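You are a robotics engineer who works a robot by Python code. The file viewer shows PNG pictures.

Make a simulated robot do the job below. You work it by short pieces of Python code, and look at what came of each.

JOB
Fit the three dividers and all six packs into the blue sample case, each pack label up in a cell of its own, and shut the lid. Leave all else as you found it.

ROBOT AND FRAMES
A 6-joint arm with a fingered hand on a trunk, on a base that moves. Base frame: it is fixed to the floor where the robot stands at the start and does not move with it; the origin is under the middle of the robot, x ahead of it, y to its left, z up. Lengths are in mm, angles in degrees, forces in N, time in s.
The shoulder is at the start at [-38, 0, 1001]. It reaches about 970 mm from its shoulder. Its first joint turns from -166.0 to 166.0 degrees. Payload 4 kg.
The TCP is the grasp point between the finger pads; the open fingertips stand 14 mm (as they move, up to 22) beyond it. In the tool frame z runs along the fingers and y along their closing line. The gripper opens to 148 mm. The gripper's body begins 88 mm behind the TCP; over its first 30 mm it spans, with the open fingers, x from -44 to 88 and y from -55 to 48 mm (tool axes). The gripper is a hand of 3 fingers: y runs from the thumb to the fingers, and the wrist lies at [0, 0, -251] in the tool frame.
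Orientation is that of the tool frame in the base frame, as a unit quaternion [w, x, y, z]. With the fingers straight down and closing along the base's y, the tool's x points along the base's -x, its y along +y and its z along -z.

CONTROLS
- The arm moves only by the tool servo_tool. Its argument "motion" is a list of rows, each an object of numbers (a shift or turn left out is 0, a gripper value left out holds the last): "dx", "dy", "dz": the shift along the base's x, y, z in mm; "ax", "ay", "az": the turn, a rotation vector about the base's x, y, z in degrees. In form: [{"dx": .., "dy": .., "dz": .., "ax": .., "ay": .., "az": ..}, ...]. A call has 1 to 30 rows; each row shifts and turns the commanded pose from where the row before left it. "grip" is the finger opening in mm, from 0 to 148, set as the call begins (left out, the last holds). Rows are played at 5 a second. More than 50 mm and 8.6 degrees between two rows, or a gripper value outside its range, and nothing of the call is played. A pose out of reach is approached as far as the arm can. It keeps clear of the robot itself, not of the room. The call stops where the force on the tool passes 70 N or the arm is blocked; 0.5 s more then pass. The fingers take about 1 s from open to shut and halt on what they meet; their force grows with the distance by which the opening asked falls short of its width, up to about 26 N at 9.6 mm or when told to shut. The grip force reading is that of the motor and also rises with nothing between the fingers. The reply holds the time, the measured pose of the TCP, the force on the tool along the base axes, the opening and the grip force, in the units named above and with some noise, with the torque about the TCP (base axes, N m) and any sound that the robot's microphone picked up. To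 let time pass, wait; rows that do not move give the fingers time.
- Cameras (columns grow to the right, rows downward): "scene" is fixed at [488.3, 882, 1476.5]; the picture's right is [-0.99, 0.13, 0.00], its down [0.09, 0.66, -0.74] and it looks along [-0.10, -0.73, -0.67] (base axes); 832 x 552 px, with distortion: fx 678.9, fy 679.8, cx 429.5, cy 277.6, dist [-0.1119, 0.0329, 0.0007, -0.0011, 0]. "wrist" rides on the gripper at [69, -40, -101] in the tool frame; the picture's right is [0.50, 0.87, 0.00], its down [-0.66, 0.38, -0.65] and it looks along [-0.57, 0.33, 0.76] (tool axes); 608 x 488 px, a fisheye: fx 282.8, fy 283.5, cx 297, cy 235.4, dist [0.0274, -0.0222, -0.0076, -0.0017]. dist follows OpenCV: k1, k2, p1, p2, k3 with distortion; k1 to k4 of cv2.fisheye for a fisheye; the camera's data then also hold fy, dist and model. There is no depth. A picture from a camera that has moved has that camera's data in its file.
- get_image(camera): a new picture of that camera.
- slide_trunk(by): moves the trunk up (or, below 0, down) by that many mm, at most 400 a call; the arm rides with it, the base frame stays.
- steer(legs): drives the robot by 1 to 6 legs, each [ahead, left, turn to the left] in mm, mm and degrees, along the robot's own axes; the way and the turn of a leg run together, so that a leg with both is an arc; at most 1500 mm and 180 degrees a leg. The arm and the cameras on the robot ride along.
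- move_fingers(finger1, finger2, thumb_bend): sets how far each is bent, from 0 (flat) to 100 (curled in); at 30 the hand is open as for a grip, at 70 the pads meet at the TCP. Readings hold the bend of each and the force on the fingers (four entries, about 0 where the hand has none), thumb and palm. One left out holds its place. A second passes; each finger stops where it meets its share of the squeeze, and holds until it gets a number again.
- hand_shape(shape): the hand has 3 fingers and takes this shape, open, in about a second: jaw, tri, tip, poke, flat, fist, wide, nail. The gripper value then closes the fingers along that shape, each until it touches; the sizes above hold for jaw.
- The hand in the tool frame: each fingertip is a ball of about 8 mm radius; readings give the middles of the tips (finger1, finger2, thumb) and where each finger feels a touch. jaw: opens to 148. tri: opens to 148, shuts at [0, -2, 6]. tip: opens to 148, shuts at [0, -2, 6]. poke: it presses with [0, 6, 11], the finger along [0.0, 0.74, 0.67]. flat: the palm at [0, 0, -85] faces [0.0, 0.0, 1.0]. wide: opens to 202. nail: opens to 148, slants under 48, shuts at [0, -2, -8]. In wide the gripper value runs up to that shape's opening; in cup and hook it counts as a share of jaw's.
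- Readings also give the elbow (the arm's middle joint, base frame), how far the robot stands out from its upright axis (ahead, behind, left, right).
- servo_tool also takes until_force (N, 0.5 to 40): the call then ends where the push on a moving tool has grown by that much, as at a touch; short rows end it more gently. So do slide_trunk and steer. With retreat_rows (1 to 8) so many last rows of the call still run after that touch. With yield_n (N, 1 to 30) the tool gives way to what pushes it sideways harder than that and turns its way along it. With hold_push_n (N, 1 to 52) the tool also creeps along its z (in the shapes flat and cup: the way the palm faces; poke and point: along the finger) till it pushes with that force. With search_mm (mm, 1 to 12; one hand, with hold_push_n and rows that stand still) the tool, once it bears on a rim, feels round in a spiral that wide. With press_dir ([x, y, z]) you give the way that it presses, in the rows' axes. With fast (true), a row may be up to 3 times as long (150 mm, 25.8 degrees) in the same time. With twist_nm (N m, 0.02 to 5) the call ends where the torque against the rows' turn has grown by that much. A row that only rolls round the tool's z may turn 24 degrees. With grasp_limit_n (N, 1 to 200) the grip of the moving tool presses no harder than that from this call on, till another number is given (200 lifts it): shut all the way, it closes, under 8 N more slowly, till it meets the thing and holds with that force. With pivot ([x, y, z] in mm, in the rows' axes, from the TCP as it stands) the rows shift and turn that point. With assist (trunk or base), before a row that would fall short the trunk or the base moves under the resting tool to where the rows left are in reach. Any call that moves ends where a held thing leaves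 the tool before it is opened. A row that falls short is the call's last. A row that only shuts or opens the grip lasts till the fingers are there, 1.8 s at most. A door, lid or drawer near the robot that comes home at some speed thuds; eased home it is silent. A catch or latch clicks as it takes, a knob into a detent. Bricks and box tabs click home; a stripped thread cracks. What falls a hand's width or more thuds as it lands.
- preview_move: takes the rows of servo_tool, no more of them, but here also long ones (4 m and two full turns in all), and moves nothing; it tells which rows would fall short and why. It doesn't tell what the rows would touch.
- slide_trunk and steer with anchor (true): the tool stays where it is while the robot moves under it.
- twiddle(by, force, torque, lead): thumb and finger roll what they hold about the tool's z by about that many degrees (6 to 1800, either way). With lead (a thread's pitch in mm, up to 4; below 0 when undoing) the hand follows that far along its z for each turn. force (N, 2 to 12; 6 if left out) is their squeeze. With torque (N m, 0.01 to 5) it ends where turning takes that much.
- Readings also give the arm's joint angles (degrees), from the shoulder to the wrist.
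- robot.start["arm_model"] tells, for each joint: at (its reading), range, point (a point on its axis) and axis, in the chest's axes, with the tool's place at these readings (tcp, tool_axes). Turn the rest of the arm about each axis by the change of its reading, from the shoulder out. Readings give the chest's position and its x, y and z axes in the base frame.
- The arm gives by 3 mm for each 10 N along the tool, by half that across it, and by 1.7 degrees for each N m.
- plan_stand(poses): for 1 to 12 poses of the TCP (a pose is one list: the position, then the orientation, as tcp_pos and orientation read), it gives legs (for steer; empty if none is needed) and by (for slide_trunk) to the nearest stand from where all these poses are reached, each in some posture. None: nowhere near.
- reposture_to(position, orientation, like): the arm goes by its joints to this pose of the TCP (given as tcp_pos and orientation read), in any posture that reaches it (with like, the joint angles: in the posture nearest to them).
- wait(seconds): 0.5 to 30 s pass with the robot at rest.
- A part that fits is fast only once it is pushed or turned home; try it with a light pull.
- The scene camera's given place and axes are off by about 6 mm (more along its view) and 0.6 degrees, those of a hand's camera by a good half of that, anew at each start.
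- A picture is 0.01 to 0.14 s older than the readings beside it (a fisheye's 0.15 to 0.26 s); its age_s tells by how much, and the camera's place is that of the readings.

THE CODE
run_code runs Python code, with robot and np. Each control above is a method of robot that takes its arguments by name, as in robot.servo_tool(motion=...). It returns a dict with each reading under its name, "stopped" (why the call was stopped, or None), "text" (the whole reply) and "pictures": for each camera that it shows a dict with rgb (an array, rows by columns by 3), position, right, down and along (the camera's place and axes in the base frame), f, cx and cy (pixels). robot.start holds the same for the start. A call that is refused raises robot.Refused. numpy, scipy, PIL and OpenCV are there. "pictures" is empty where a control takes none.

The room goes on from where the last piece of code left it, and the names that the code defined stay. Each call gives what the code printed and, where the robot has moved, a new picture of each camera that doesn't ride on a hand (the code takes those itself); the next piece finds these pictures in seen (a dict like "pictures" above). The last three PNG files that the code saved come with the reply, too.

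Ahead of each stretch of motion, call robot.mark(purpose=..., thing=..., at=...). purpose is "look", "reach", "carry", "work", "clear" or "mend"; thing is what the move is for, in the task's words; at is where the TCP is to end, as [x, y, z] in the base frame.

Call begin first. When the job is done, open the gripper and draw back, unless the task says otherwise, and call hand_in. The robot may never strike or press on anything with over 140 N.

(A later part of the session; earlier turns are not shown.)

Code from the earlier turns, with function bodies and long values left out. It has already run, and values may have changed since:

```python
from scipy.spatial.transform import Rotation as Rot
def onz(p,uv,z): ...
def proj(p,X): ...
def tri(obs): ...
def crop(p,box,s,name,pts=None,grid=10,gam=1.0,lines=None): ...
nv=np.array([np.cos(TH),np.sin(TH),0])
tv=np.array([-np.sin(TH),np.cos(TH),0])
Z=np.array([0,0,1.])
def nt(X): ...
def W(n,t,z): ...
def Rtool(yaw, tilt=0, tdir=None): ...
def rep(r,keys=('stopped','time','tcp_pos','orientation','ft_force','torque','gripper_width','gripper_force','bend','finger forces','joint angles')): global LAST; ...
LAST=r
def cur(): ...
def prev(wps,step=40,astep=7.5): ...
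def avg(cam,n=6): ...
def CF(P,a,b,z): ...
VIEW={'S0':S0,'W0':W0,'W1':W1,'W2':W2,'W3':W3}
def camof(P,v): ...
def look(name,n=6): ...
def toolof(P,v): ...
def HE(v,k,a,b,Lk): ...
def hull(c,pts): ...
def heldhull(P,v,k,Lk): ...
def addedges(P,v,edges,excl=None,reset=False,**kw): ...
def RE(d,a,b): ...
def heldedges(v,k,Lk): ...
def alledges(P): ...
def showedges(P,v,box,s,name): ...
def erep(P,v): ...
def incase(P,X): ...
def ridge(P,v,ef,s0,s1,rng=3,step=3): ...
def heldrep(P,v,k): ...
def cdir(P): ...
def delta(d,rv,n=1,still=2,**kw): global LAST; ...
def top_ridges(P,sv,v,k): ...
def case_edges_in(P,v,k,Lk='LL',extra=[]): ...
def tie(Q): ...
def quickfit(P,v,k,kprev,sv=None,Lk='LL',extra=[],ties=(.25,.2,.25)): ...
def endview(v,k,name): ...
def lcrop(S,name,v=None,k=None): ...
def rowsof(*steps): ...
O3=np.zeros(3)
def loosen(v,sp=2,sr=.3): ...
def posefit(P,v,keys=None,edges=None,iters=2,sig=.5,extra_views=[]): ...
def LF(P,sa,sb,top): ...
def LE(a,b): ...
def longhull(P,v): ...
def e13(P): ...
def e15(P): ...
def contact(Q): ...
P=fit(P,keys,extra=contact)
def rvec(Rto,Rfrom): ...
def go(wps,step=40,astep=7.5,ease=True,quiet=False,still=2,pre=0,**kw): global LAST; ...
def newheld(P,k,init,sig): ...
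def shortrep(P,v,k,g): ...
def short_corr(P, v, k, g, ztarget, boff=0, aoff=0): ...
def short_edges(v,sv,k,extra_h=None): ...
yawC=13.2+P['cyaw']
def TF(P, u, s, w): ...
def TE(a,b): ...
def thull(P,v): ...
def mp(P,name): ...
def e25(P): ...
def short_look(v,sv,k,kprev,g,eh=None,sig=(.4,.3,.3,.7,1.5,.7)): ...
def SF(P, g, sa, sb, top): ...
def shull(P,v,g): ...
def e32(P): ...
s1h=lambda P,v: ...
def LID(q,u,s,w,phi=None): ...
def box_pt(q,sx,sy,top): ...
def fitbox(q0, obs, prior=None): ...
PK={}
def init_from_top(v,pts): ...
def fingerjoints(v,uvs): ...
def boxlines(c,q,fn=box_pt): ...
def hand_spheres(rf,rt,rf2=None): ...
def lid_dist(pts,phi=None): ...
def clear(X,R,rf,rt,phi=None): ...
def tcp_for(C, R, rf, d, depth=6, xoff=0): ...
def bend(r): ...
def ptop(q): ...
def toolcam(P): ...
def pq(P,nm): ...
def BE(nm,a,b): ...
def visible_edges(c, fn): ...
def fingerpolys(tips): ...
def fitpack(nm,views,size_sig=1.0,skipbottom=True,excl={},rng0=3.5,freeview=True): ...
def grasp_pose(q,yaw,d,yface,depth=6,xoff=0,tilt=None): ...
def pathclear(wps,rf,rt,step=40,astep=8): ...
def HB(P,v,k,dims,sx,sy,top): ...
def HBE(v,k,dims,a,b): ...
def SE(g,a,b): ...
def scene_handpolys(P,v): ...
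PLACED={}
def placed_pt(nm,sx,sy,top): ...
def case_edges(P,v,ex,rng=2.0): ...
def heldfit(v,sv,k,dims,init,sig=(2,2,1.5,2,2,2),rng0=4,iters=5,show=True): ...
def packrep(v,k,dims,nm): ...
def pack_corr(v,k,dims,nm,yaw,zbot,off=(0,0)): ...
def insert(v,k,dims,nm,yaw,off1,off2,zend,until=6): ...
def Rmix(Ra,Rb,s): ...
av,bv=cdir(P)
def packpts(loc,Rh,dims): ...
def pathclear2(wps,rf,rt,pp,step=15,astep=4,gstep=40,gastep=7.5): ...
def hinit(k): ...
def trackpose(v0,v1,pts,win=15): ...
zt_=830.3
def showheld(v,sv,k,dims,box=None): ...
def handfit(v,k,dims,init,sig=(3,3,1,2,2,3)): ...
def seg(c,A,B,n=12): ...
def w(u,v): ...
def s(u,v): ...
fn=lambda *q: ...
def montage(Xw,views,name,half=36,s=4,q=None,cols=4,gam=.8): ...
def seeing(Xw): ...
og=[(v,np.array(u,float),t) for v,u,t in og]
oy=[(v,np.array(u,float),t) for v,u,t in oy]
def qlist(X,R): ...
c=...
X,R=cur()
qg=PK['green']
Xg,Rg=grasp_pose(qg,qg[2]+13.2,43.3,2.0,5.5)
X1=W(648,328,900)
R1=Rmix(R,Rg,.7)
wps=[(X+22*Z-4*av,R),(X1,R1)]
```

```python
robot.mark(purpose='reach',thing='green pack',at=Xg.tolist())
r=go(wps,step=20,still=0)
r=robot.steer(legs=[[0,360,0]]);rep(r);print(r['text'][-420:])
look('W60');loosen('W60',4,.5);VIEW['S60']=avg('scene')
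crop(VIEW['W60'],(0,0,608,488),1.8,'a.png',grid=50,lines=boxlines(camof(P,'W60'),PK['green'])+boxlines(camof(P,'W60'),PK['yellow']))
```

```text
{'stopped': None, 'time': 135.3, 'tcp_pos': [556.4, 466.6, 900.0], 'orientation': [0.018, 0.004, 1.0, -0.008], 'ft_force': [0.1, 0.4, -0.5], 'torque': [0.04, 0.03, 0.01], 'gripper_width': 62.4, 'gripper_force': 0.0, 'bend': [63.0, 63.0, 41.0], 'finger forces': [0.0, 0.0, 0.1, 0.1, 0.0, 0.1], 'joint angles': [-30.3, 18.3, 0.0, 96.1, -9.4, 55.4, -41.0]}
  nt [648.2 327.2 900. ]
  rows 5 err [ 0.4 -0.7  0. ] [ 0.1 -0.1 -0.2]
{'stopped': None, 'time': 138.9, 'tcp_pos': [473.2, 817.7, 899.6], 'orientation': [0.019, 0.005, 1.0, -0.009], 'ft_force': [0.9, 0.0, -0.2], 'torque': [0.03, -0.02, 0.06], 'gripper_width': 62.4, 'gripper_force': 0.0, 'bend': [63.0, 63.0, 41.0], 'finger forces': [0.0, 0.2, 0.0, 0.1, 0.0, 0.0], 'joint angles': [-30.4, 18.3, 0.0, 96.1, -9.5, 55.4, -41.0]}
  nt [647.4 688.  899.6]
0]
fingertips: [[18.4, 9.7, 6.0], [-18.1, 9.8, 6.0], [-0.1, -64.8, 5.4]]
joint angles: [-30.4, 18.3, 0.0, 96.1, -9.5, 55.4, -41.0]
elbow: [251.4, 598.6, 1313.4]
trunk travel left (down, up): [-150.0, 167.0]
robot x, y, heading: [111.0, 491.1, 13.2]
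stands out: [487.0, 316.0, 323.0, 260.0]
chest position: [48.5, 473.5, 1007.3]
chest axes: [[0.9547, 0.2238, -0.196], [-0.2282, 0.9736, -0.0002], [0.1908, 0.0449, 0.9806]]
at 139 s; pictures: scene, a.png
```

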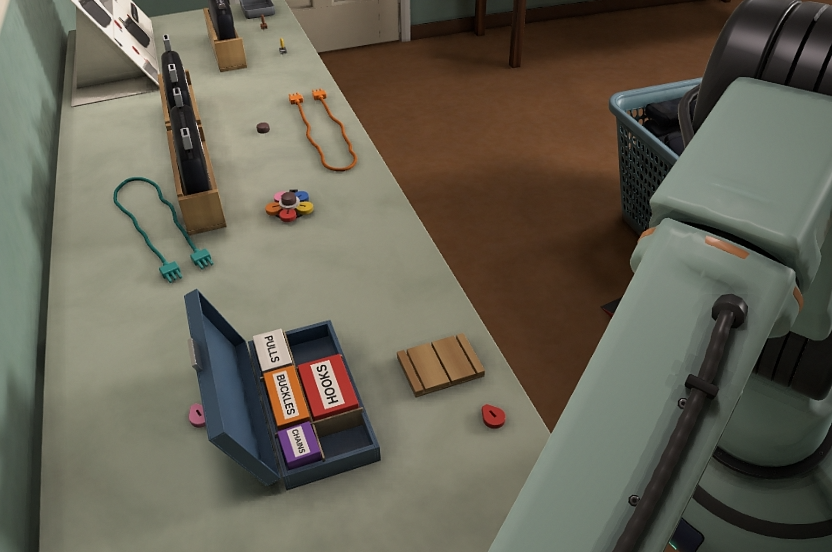

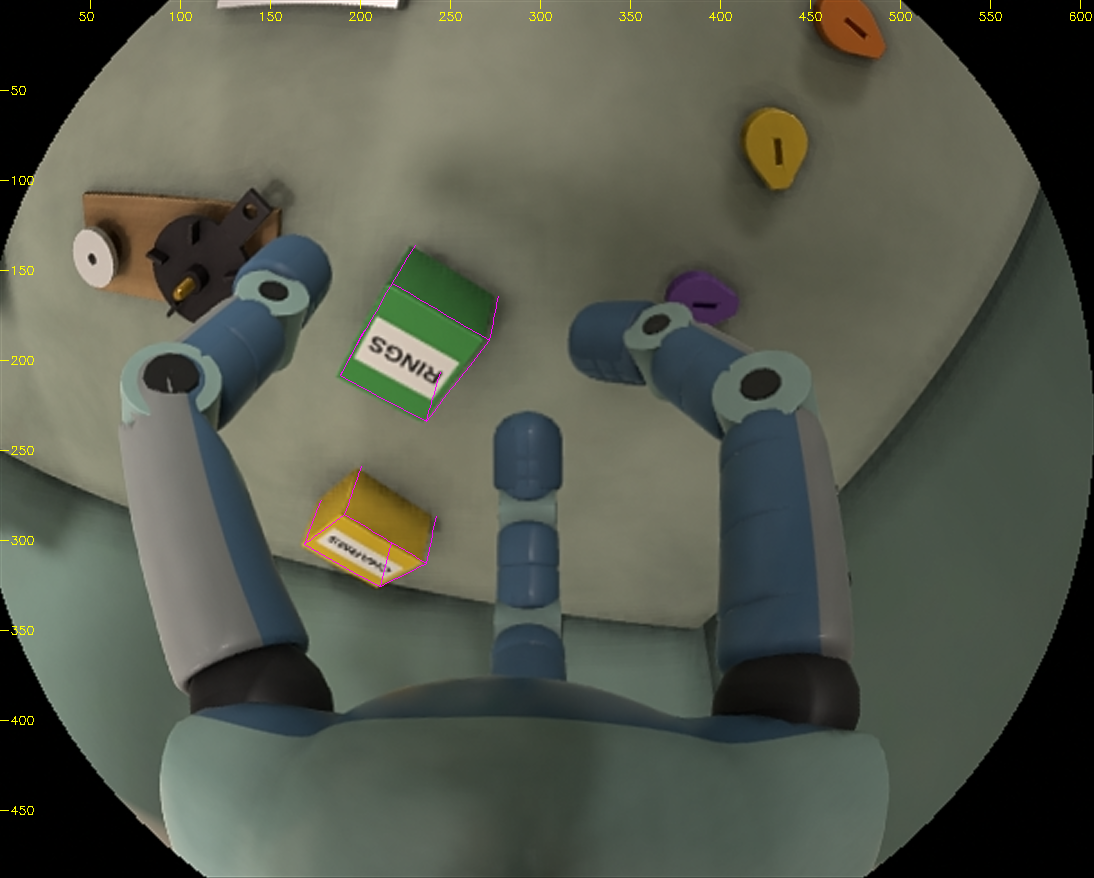

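```python
loosen('W60',.7,.12)
PK['green'][3:]=[43.3,53.1,36.9];PK['yellow'][3:]=[61.3,53.1,36.9]
qg=fitpack('green',['W60'],size_sig=.3,skipbottom=False);dv=toolof(P,'W60')[0]-cur()[0];print(dv)
qy=fitpack('yellow',['W60'],size_sig=.3,skipbottom=False,freeview=False)
crop(VIEW['W60'],(140,120,320,340),5,'a.png',grid=20,lines=boxlines(camof(P,'W60'),PK['green'])+boxlines(camof(P,'W60'),PK['yellow']))
c=camof(P,'W60');print([nt(onz(c,np.array(u,float),795.4)).round(0) for u in ((160,311),(260,333),(380,348))])
```

```text
green [693.4 645.8  70.5  43.5  53.3  37.1] rms 0.72 [ 0.  -0.5  0.6  0.1 -0.  -0. ]
[-0.  -0.6 -0.5]
yellow [849.6 630.9  58.1  60.7  53.5  37.2] rms 0.79 []
[array([953., 559., 795.]), array([949., 714., 795.]), array([943., 913., 795.])]
at 139 s; pictures: a.png
```

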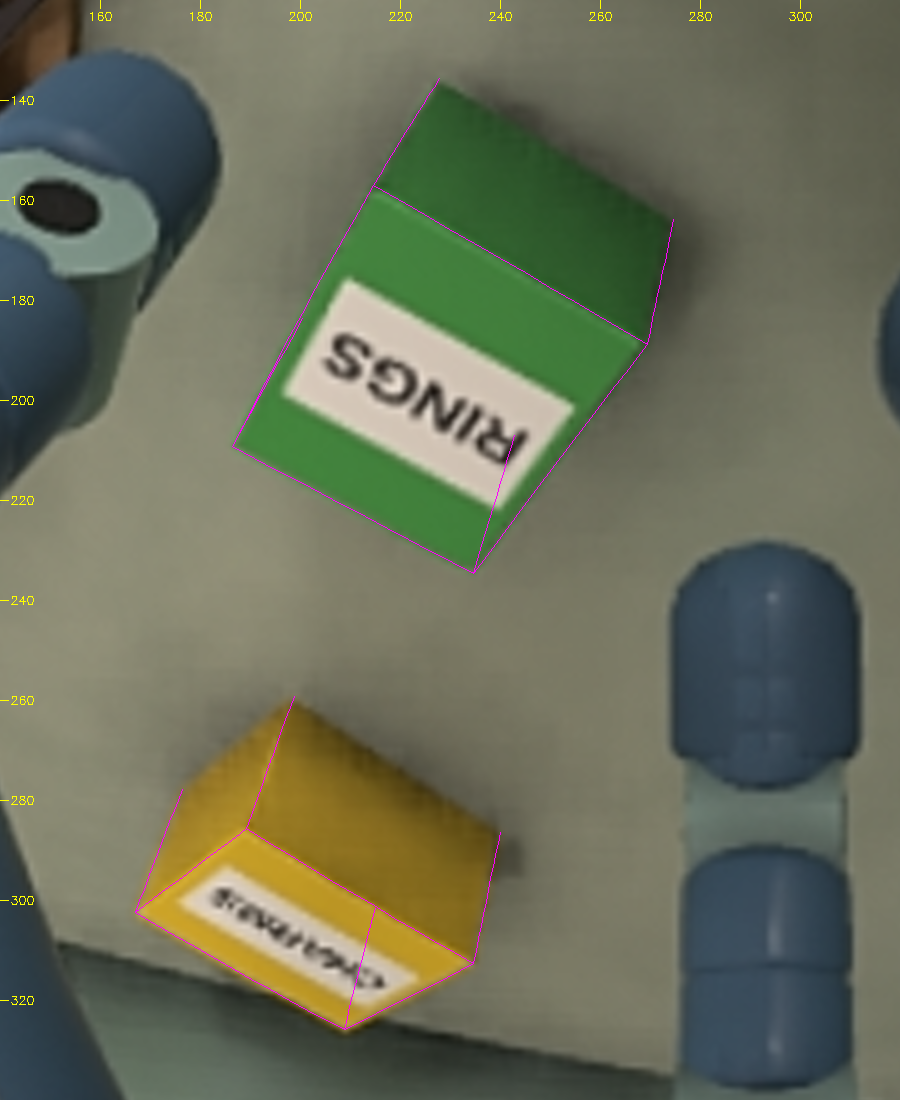

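```python
q=PK['green'].copy();q[5]=36.9
Xg,Rg=grasp_pose(q,13.2+q[2],43.3,2.0,5.5,0,0);Xg=Xg-[0,-0.4,-0.3]
r=go([(Xg+4*Rg[:,1]+32*Z,Rg),(Xg+4*Rg[:,1]+13*Z,Rg)],step=22,still=0)
r=go([(Xg+0.5*Rg[:,1],Rg)],step=8,still=0,until_force=8)
if not r['stopped']:
    r=robot.move_fingers(finger1=66.5,finger2=66.5,thumb_bend=51.5);rep(r);print(r['fingertips'],r.get('touch'))
look('W61');loosen('W61',1,.15)
dG=(53.1,43.3,36.8)
loc,Rh=handfit('W61','pgr1_',dG,(0,-20,-0.5,0,0,0))
```

```text
{'stopped': None, 'time': 140.2, 'tcp_pos': [529.9, 811.2, 844.8], 'orientation': [-0.001, 0.056, 0.998, -0.001], 'ft_force': [-0.2, -0.3, -0.2], 'torque': [0.0, -0.06, -0.01], 'gripper_width': 62.4, 'gripper_force': 0.0, 'bend': [63.0, 63.0, 41.0], 'finger forces': [0.1, 0.1, 0.0, 0.0, 0.0, 0.0], 'joint angles': [-24.1, 28.0, 0.0, 88.2, -5.6, 53.7, -43.3]}
  nt [701.1 668.8 844.8]
  rows 5 err [-0.3  0.3 -1.3] [-0.1  0.1 -0.1]
{'stopped': None, 'time': 141.0, 'tcp_pos': [529.6, 807.7, 834.4], 'orientation': [-0.001, 0.056, 0.998, -0.001], 'ft_force': [-0.3, 0.0, 0.6], 'torque': [-0.03, -0.02, 0.0], 'gripper_width': 62.4, 'gripper_force': 0.0, 'bend': [63.0, 63.0, 41.0], 'finger forces': [0.0, 0.1, 0.0, 0.1, 0.0, 0.0], 'joint angles': [-23.7, 28.4, 0.0, 89.3, -5.6, 52.1, -43.5]}
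  nt [700.  665.4 834.4]
  rows 2 err [-0.2  0.2  1.3] [-0.1  0.1 -0.1]
{'stopped': None, 'time': 142.3, 'tcp_pos': [529.7, 807.8, 834.9], 'orientation': [-0.001, 0.056, 0.998, -0.001], 'ft_force': [0.5, 0.3, -0.3], 'torque': [0.01, -0.02, -0.01], 'gripper_width': 40.8, 'gripper_force': 10.7, 'bend': [65.0, 65.0, 50.0], 'finger forces': [5.1, 5.4, 0.0, 0.0, 10.5, 0.0], 'joint angles': [-23.7, 28.4, 0.0, 89.3, -5.6, 52.1, -43.5]}
  nt [700.2 665.5 834.9]
[[14.5, 10.4, 7.2], [-12.9, 10.4, 7.7], [0.2, -45.3, 7.5]] [[14.3, 4.5, 6.5], [-13.9, 4.0, 7.4], [0.7, -39.1, 5.7]]
[  0.7 -17.8   0.8   2.7  -0.1   0.3] rms 0.67
at 142 s; pictures: scene, a.png
```

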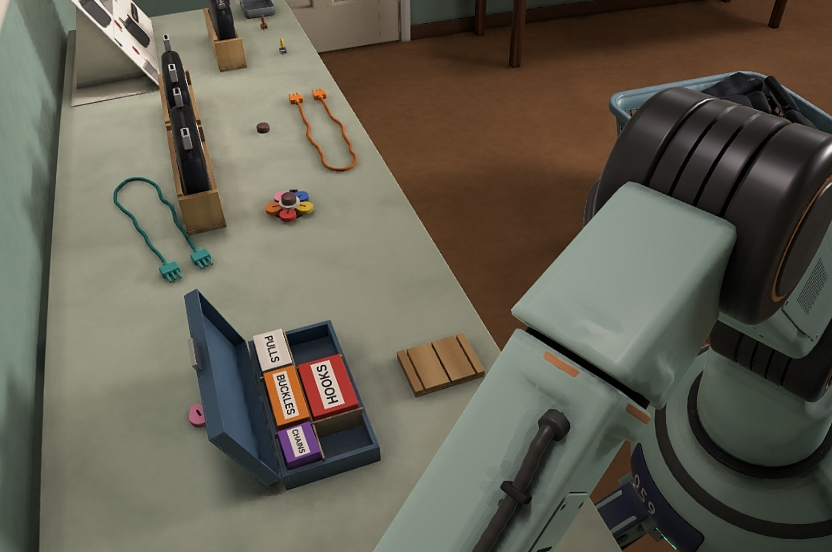

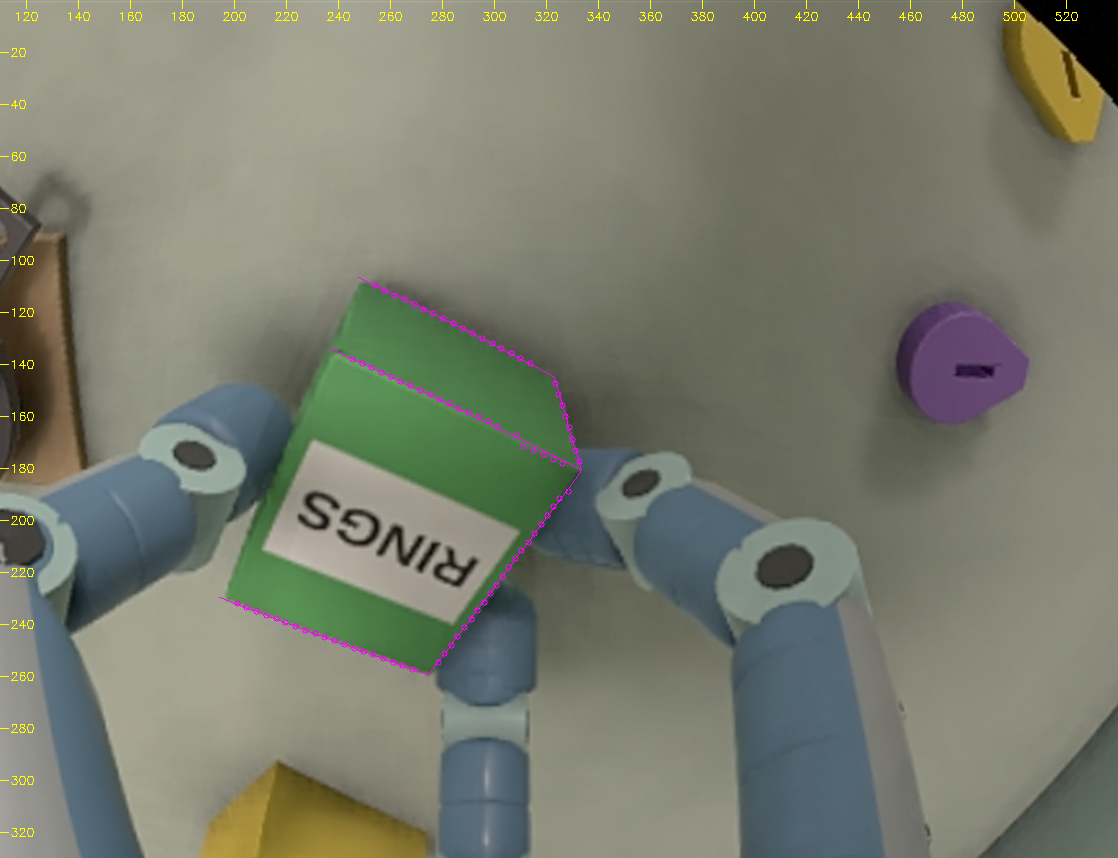

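```python
pp=packpts(loc,Rh,dG);X,R=cur()
Rh_=Rot.from_euler('xyz',[1.5,0,.3],degrees=True).as_matrix()
Rp=Rtool(yawC+90)@Rh_.T;Xp=CF(P,-21.05-2,76.4+2,841+36.8)-Rp@loc;print(nt(Xp),clear(Xp,Rp,15,48))
wps=[(X+42*Z-3*nv-3*tv,R),(W(655,530,912),Rmix(R,Rp,.45)),(Xp+14*Z+32*bv,Rmix(R,Rp,.96)),(Xp,Rp)]
pathclear2(wps,15,48,pp,gstep=40);prev(wps,40)
robot.mark(purpose='carry',thing='green pack (RINGS)',at=(Xp-22*Z).tolist())
r=go(wps,step=40)
look('W62');loosen('W62',1.5,.2);VIEW['S62']=avg('scene')
handfit('W62','pgr2_',dG,hinit('pgr1_'),sig=(1.5,2,1.5,3,2,2))
heldfit('W62',None,'pgr3_',dG,hinit('pgr2_'),sig=(1,1,1,1.5,1.5,1))
packrep('W62','pgr3_',dG,'green');print(pack_corr('W62','pgr3_',dG,'green',90,833.5))
def sceneover(v,sv,k,dims,f='b.png',s=9):
    cs=camof(P,'S0');fn=lambda *q:HB(P,v,k,dims,*q)
    L=[proj(cs,np.array([fn(*a),fn(*b)])) for a,b,inn in visible_edges(cs,fn)];u=proj(cs,fn(0,0,1))
    crop(VIEW[sv],(int(u[0])-50,int(u[1])-40,int(u[0])+50,int(u[1])+60),s,f,lines=L,gam=.6)
sceneover('W62','S62','pgr3_',dG)
```

```text
[611.2 319.5 879.1] (59.0, [-41.0, 23.0, -35.0])
hand 59.0 [266.0, 264.7, 253.9, 226.2, 190.6, 157.7, 131.2, 107.9, 90.0, 82.8, 76.2, 64.2] 
pack 56.8 [287.0, 284.4, 272.4, 243.0, 203.7, 165.4, 132.6, 102.2, 76.3, 60.8, 60.1, 59.5]
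every row is in reach
fingertips at the last pose, as now bent (base frame): [[506.0, 457.0, 872.0], [532.0, 463.0, 872.0], [533.0, 407.0, 871.0]]
{'stopped': None, 'time': 145.2, 'tcp_pos': [522.2, 449.1, 879.2], 'orientation': [-0.002, -0.125, 0.992, 0.017], 'ft_force': [0.3, -0.3, -1.0], 'torque': [0.03, -0.01, -0.02], 'gripper_width': 40.9, 'gripper_force': 11.5, 'bend': [66.0, 66.0, 50.0], 'finger forces': [5.9, 5.9, 0.1, 0.0, 11.9, 0.0], 'joint angles': [19.6, 10.5, 0.0, 111.6, 7.5, 48.2, -115.5]}
  nt [611.  318.  879.2]
  rows 14 err [ 0.1 -1.5  0.1] [0.5 0.1 0.1]
[  0.1 -18.7   0.6   1.9   1.1  -0.2] rms 0.34
{'W62d0': 0.08, 'W62d1': -0.56, 'W62d2': 0.2, 'W62d3': 0.01, 'W62d4': -0.01, 'W62d5': 0.06, 'pgr3_x': 0.13, 'pgr3_y': -18.68, 'pgr3_z': 0.56, 'pgr3_r': 1.86, 'pgr3_p': 1.07, 'pgr3_w': -0.23} rms 0.3
gaps front/back/right/left [-0.5  3.2  0.9  1.6] bottom z [839.6 839.6 840.5 840.6] top-bot [ 0.6 -0.  36.8] top z 876.9
(array([ 1.2,  0.7, -6.6]), array([ 0.2, -1. , -0.6]))
at 145 s; pictures: scene, a.png, b.png
```

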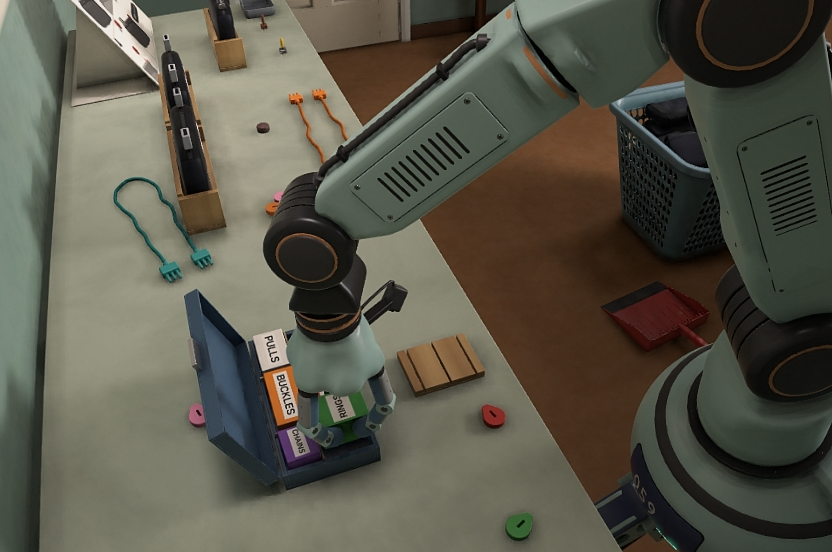

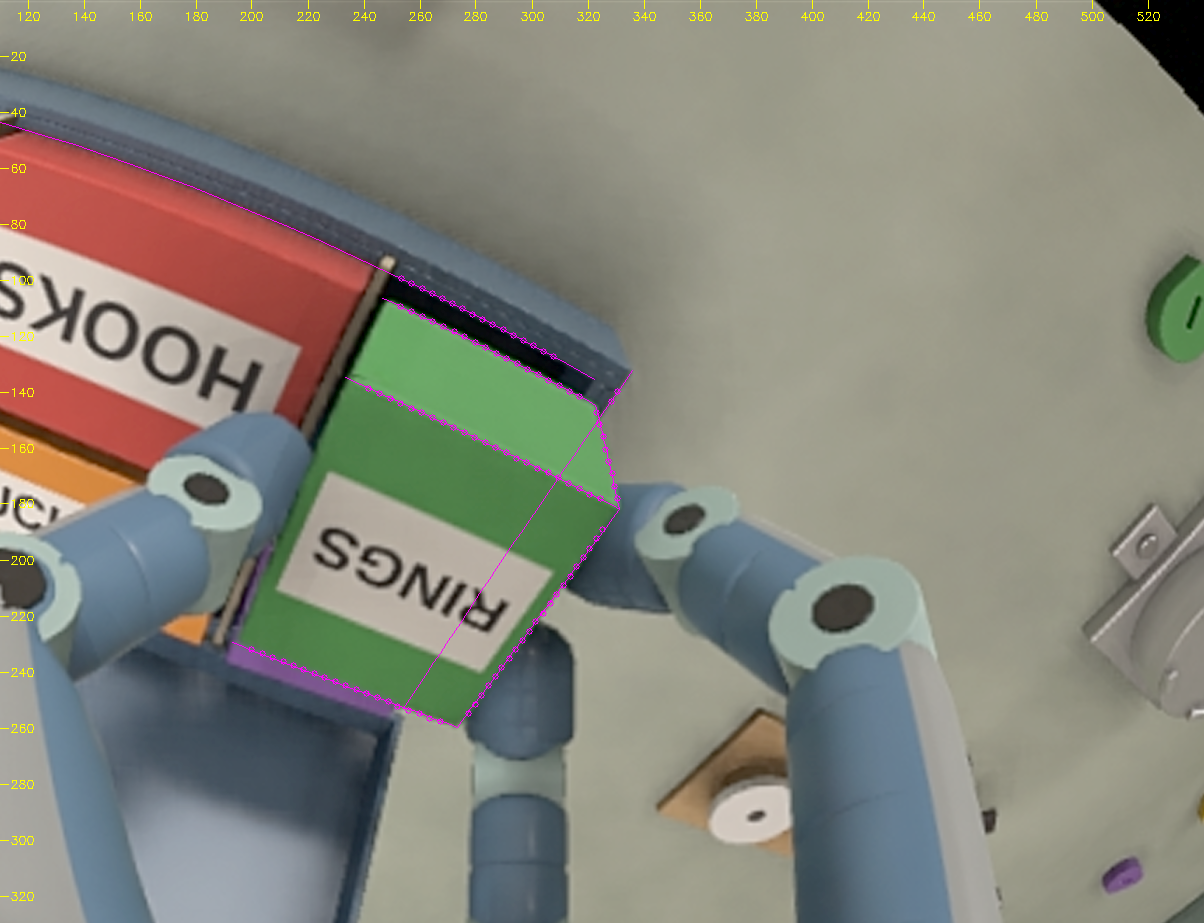

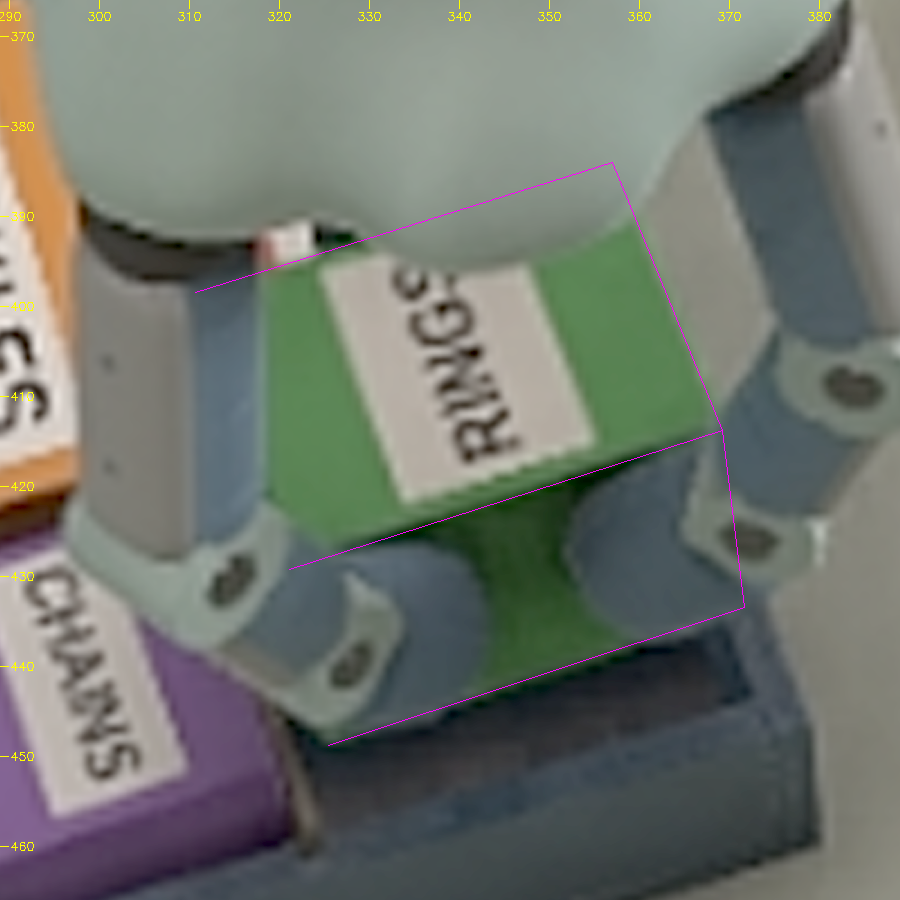

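```python
d1,rv=pack_corr('W62','pgr3_',dG,'green',90,832.8,(-1.7,1.6))
rows=rowsof((d1,rv,2),(-5.3*Z,O3,1),(2.1*av-1.8*bv-1.2*Z,O3,2),(-6.3*Z,O3,2))+[{'dz':0}]*2
r=robot.servo_tool(motion=rows,until_force=4);rep(r);print(r.get('touch'))
look('W63');loosen('W63',1,.15);VIEW['S63']=avg('scene')
ptsG=[mp(P,'ot_FL'),mp(P,'it_FL'),CF(P,-53,P['gb2'],zt_),CF(P,53,P['gb2'],zt_),placed_pt('red',-1,1,1),CF(P,-53,P['gb1'],zt_)]
trackpose('W62','W63',ptsG);packrep('W63','pgr3_',dG,'green');sceneover('W63','S63','pgr3_',dG)
crop(VIEW['W63'],(110,0,540,330),2.6,'a.png',grid=20)
```

```text
{'stopped': None, 'time': 147.2, 'tcp_pos': [523.2, 451.3, 858.3], 'orientation': [0.007, -0.12, 0.993, 0.014], 'ft_force': [-0.8, -0.5, -0.8], 'torque': [-0.01, 0.0, -0.05], 'gripper_width': 40.9, 'gripper_force': 11.5, 'bend': [66.0, 66.0, 50.0], 'finger forces': [5.9, 5.8, 0.0, 0.1, 12.0, 0.1], 'joint angles': [19.1, 11.8, 0.0, 113.5, 7.9, 43.8, -115.1]}
  nt [612.4 319.9 858.3]
[[13.2, 2.4, 7.0], [-12.9, 2.8, 5.7], [0.6, -39.4, 6.2]]
[[335.8 132.3   1.1   0.4  -0.2   0.    1. ]
 [322.3 135.4   2.5  -1.6  -1.7   2.    1. ]
 [248.9  93.3   0.2   0.2   0.3   0.1   1. ]
 [187.3 231.7  -0.3   0.8   0.8  -0.    1. ]
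 [237.9 103.5   0.4   0.8   0.1  -0.4   1. ]
 [109.1  39.7   0.    0.9  -0.2  -0.5   1. ]]
[-0.1 -0.9  0.6  0.  -0.1  0.1]
gaps front/back/right/left [1.7 1.4 2.1 1. ] bottom z [820.6 820.3 820.7 820.3] top-bot [ 0.   0.3 36.8] top z 857.3
at 147 s; pictures: scene, b.png, a.png
```

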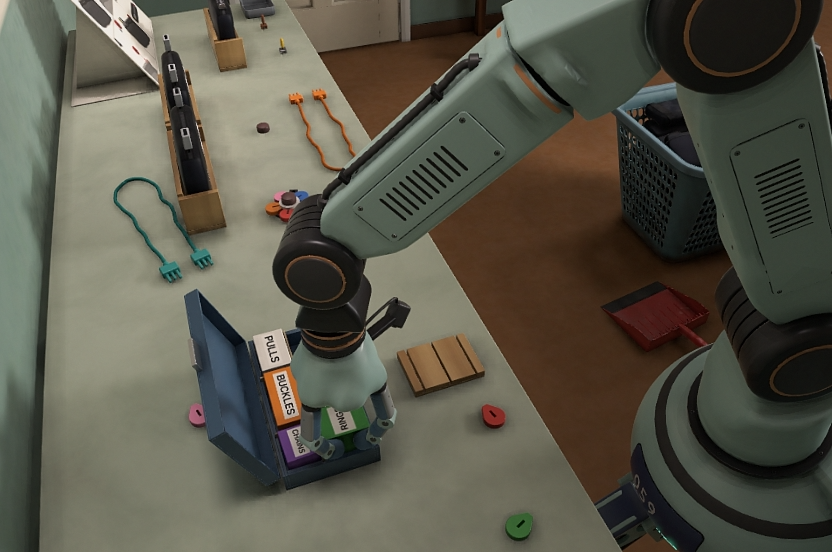

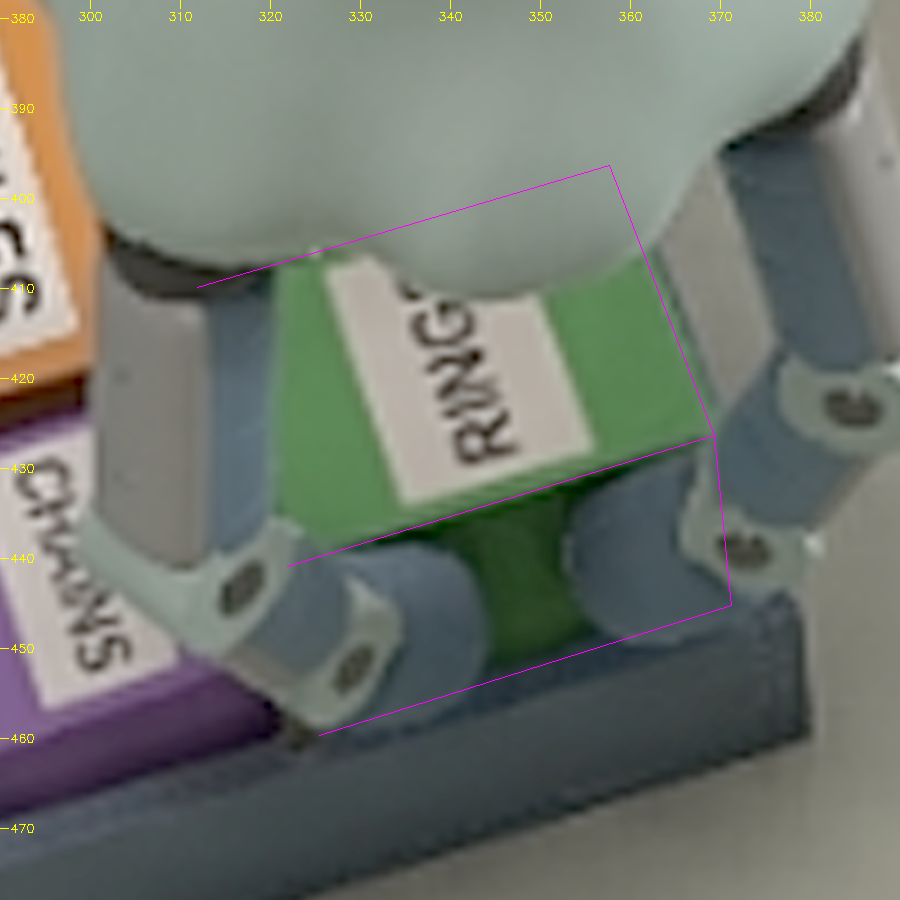

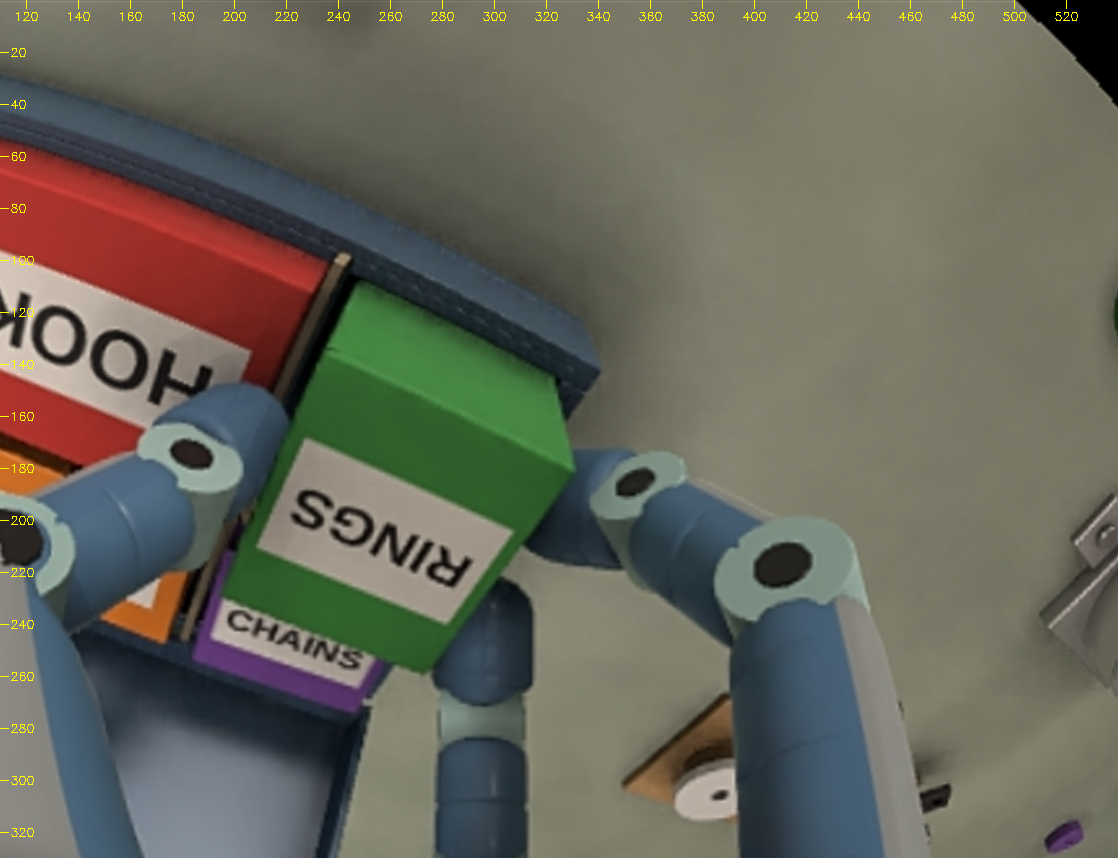

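```python
X,R=cur()
robot.mark(purpose='clear',thing='green pack (RINGS)',at=(X+[0,0,40]).tolist())
r=robot.move_fingers(finger1=63,finger2=63,thumb_bend=33);rep(r);print(r.get('touch'),r['fingertips'])
PLACED['green']=(-21.05,76.4,53.1,43.3,36.8)
p=avg('wrist');crop(p,(110,0,540,330),2.6,'a.png',grid=20)
def grasp_lean(q,yaw,d,yface,depth,lean,xoff=0):
    R0=Rtool(yaw);R=Rtool(yaw,lean,yaw)
    F=ptop(q)+R0[:,1]*(d/2+6)-R0[:,0]*xoff-depth*Z    # middle of the two finger balls
    return F-R@np.array([0,yface+6,6]),R
q=PK['yellow'].copy();q[5]=36.9
Xg,Rg=grasp_lean(q,13.2+q[2],61.3,2.0,4.5,5);Xh=Xg+4*Rg[:,1]+42*Z
S=hand_spheres(21,80);print(nt(Xg),'max n',((Xh+S[:,:3]@Rg.T)@nv+S[:,3]).max())
X,R=cur()
wps=[(X+28*Z+6*bv,R),(W(720,500,915),Rmix(R,Rg,.5)),(Xh+12*Z-18*nv-18*tv,Rmix(R,Rg,.97)),(Xh,Rg)]
print(pathclear(wps,21,80,step=15)[0]);prev(wps+[(Xg,Rg)],42)
```

```text
{'stopped': None, 'time': 148.5, 'tcp_pos': [523.1, 451.3, 858.5], 'orientation': [0.007, -0.12, 0.993, 0.014], 'ft_force': [0.9, -0.1, -0.1], 'torque': [0.0, -0.01, -0.03], 'gripper_width': 62.9, 'gripper_force': 0.0, 'bend': [63.0, 63.0, 42.0], 'finger forces': [0.0, 0.0, 0.0, 0.1, 0.0, 0.0], 'joint angles': [19.1, 11.8, 0.0, 113.5, 7.9, 43.8, -115.1]}
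  nt [612.3 319.9 858.5]
None [[17.3, 11.2, 4.5], [-17.9, 11.7, 6.2], [-0.1, -65.5, 5.8]]
[864.5 654.8 833.1] max n 927.2361427560389
50.1
every row is in reach
fingertips at the last pose, as now bent (base frame): [[679.0, 851.0, 828.0], [713.0, 840.0, 828.0], [672.0, 774.0, 821.0]]
at 148 s; pictures: scene, a.png
```

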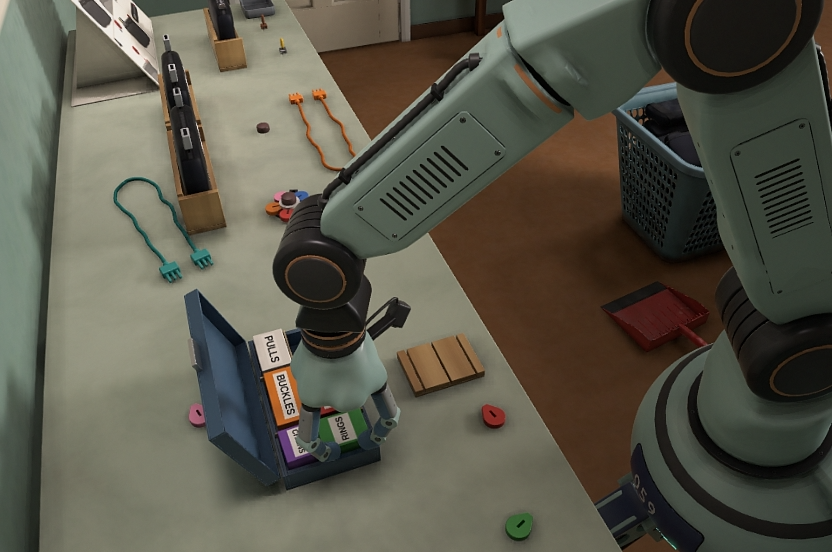

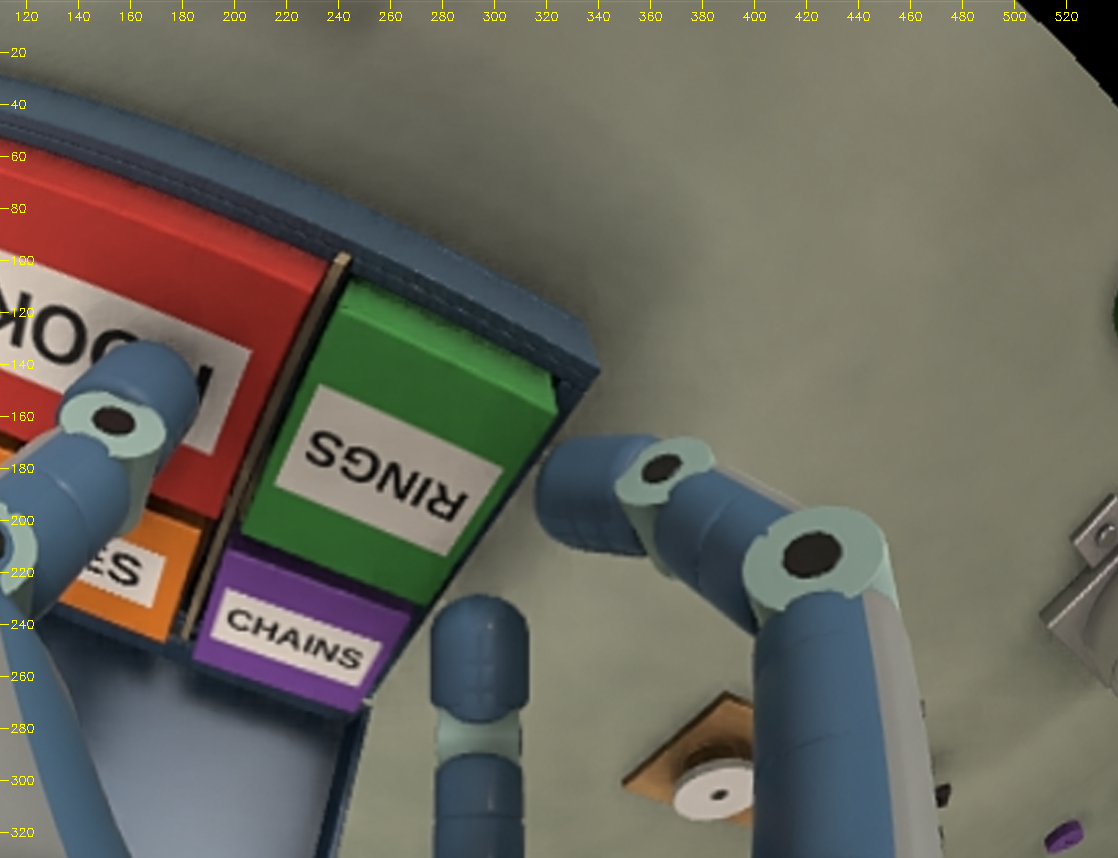

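```python
robot.mark(purpose='reach',thing='yellow pack (CHARMS)',at=Xg.tolist())
r=go(wps,step=42);print(r['fingertips'])
look('W64');loosen('W64',.7,.12)
PK['yellow'][3:]=[61.3,53.1,36.9]
qy=fitpack('yellow',['W64'],size_sig=.3,skipbottom=False);dv=toolof(P,'W64')[0]-cur()[0];print(dv)
crop(VIEW['W64'],(0,0,608,488),1.8,'a.png',grid=50,lines=boxlines(camof(P,'W64'),PK['yellow']))
```

```text
{'stopped': None, 'time': 151.7, 'tcp_pos': [693.1, 838.8, 876.7], 'orientation': [0.008, 0.163, 0.986, 0.045], 'ft_force': [0.2, 0.0, -0.2], 'torque': [-0.01, 0.02, 0.0], 'gripper_width': 79.5, 'gripper_force': 0.1, 'bend': [63.0, 63.0, 34.0], 'finger forces': [0.0, 0.0, 0.1, 0.1, 0.0, 0.1], 'joint angles': [-16.7, 51.7, 0.0, 35.8, 0.1, 77.7, -41.7]}
  nt [866.3 658.4 876.7]
  rows 15 err [-0.3  0.1  1.3] [ 0.2 -0.1 -0.1]
[[17.3, 11.2, 4.5], [-17.9, 11.7, 6.2], [-1.0, -81.2, 4.9]]
yellow [849.3 632.3  58.6  61.3  53.3  36.9] rms 0.46 [-0.  -0.1  0.2  0.3  0.   0. ]
[-0.5  0.1 -0.1]
at 152 s; pictures: scene, a.png
```

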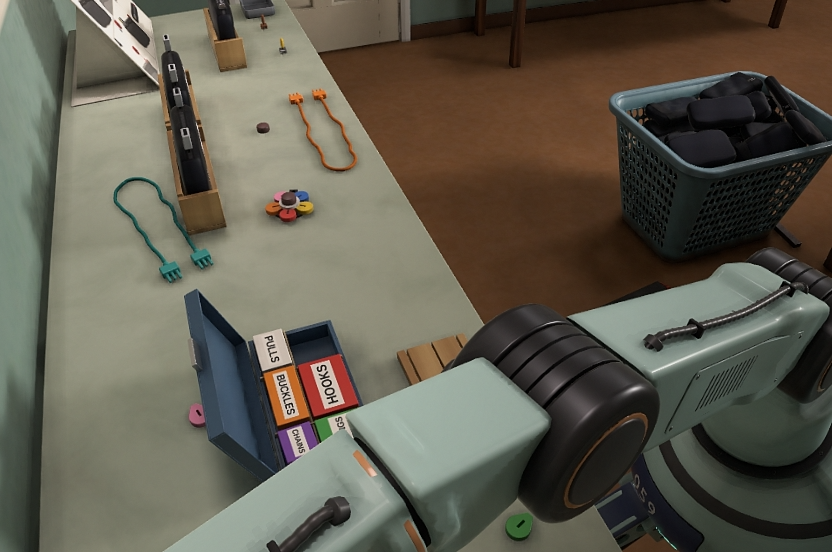

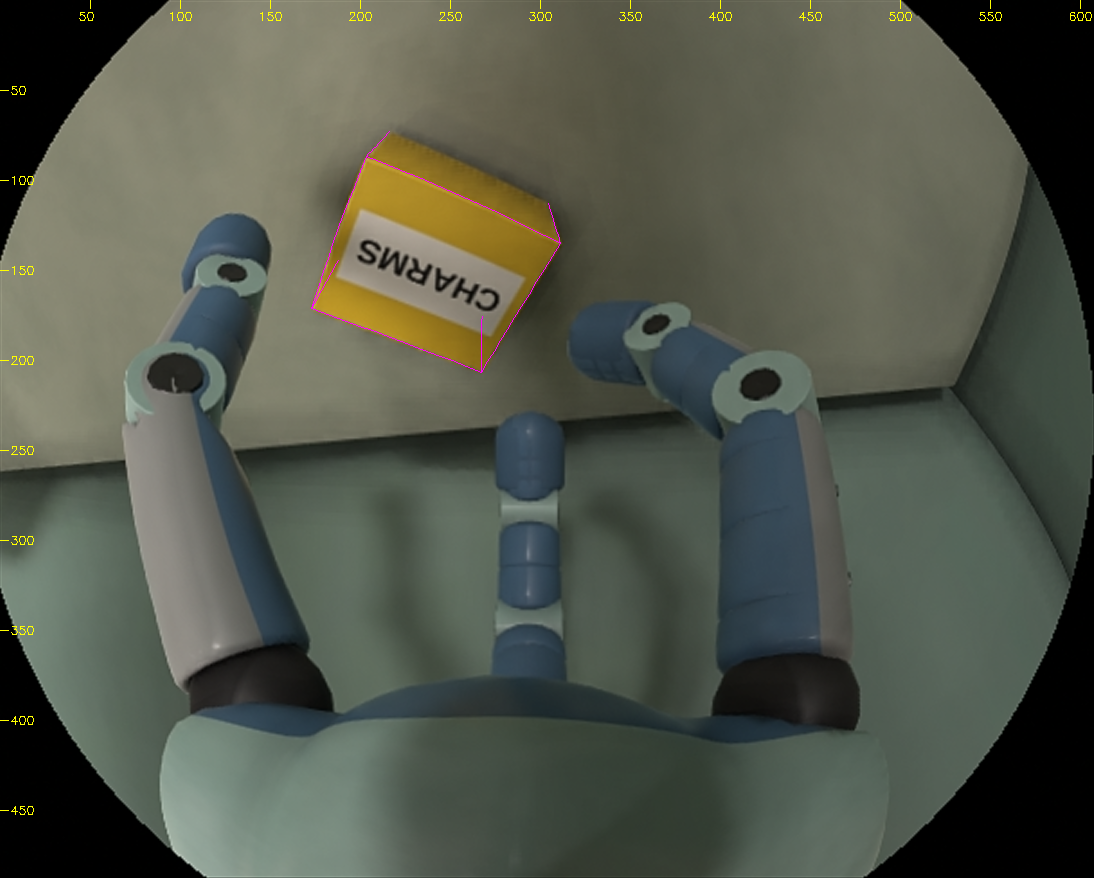

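```python
q=PK['yellow'].copy();q[5]=36.9
Xg,Rg=grasp_lean(q,13.2+q[2],61.3,2.0,4.5,5);Xg=Xg-[-0.3,0,0]
r=go([(Xg+4*Rg[:,1]+12*Z,Rg),(Xg+0.5*Rg[:,1],Rg)],step=16,still=0,until_force=8)
if not r['stopped']:
    r=robot.move_fingers(finger1=66.5,finger2=66.5,thumb_bend=44);rep(r);print(r['fingertips'],r.get('touch'))
look('W65');loosen('W65',1,.15)
dY=(53.1,61.3,36.8)
R=cur()[1];Rh=R.T@Rtool(13.2+q[2]);l0=R.T@(ptop(q)-cur()[0]);print(l0,Rot.from_matrix(Rh).as_euler('xyz',degrees=True))
loc,Rh=handfit('W65','pye1_',dY,(*(l0+[0,1.5,0]),*Rot.from_matrix(Rh).as_euler('xyz',degrees=True)))
```

```text
{'stopped': None, 'time': 153.9, 'tcp_pos': [691.9, 836.3, 833.6], 'orientation': [0.008, 0.159, 0.986, 0.045], 'ft_force': [0.1, -0.4, 0.7], 'torque': [0.0, 0.0, -0.05], 'gripper_width': 79.5, 'gripper_force': 0.0, 'bend': [63.0, 63.0, 34.0], 'finger forces': [0.0, 0.0, 0.0, 0.0, 0.0, 0.0], 'joint angles': [-16.3, 52.3, 0.0, 42.0, 0.3, 71.0, -42.7]}
  nt [864.6 656.2 833.6]
  rows 4 err [ 0.2 -0.5  0.5] [ 0.2 -0.2 -0.1]
{'stopped': None, 'time': 155.1, 'tcp_pos': [691.8, 836.4, 833.9], 'orientation': [0.008, 0.159, 0.986, 0.045], 'ft_force': [0.5, -0.5, 0.3], 'torque': [-0.01, 0.01, 0.0], 'gripper_width': 60.3, 'gripper_force': 4.4, 'bend': [65.0, 65.0, 42.0], 'finger forces': [2.0, 2.2, 0.0, 0.0, 4.5, 0.0], 'joint angles': [-16.3, 52.2, 0.0, 42.0, 0.3, 71.0, -42.7]}
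  nt [864.5 656.3 833.9]
[[13.0, 10.0, 5.7], [-13.9, 9.3, 7.2], [-0.2, -65.4, 6.2]] [[12.5, 2.8, 5.5], [-13.5, 2.8, 5.9], [0.3, -59.2, 7.4]]
[  0.4 -28.5  -1. ] [ 5.2  0.1 -0.1]
[  0.6 -28.   -2.4   6.1  -0.    0.1] rms 0.71
at 155 s; pictures: scene, a.png
```

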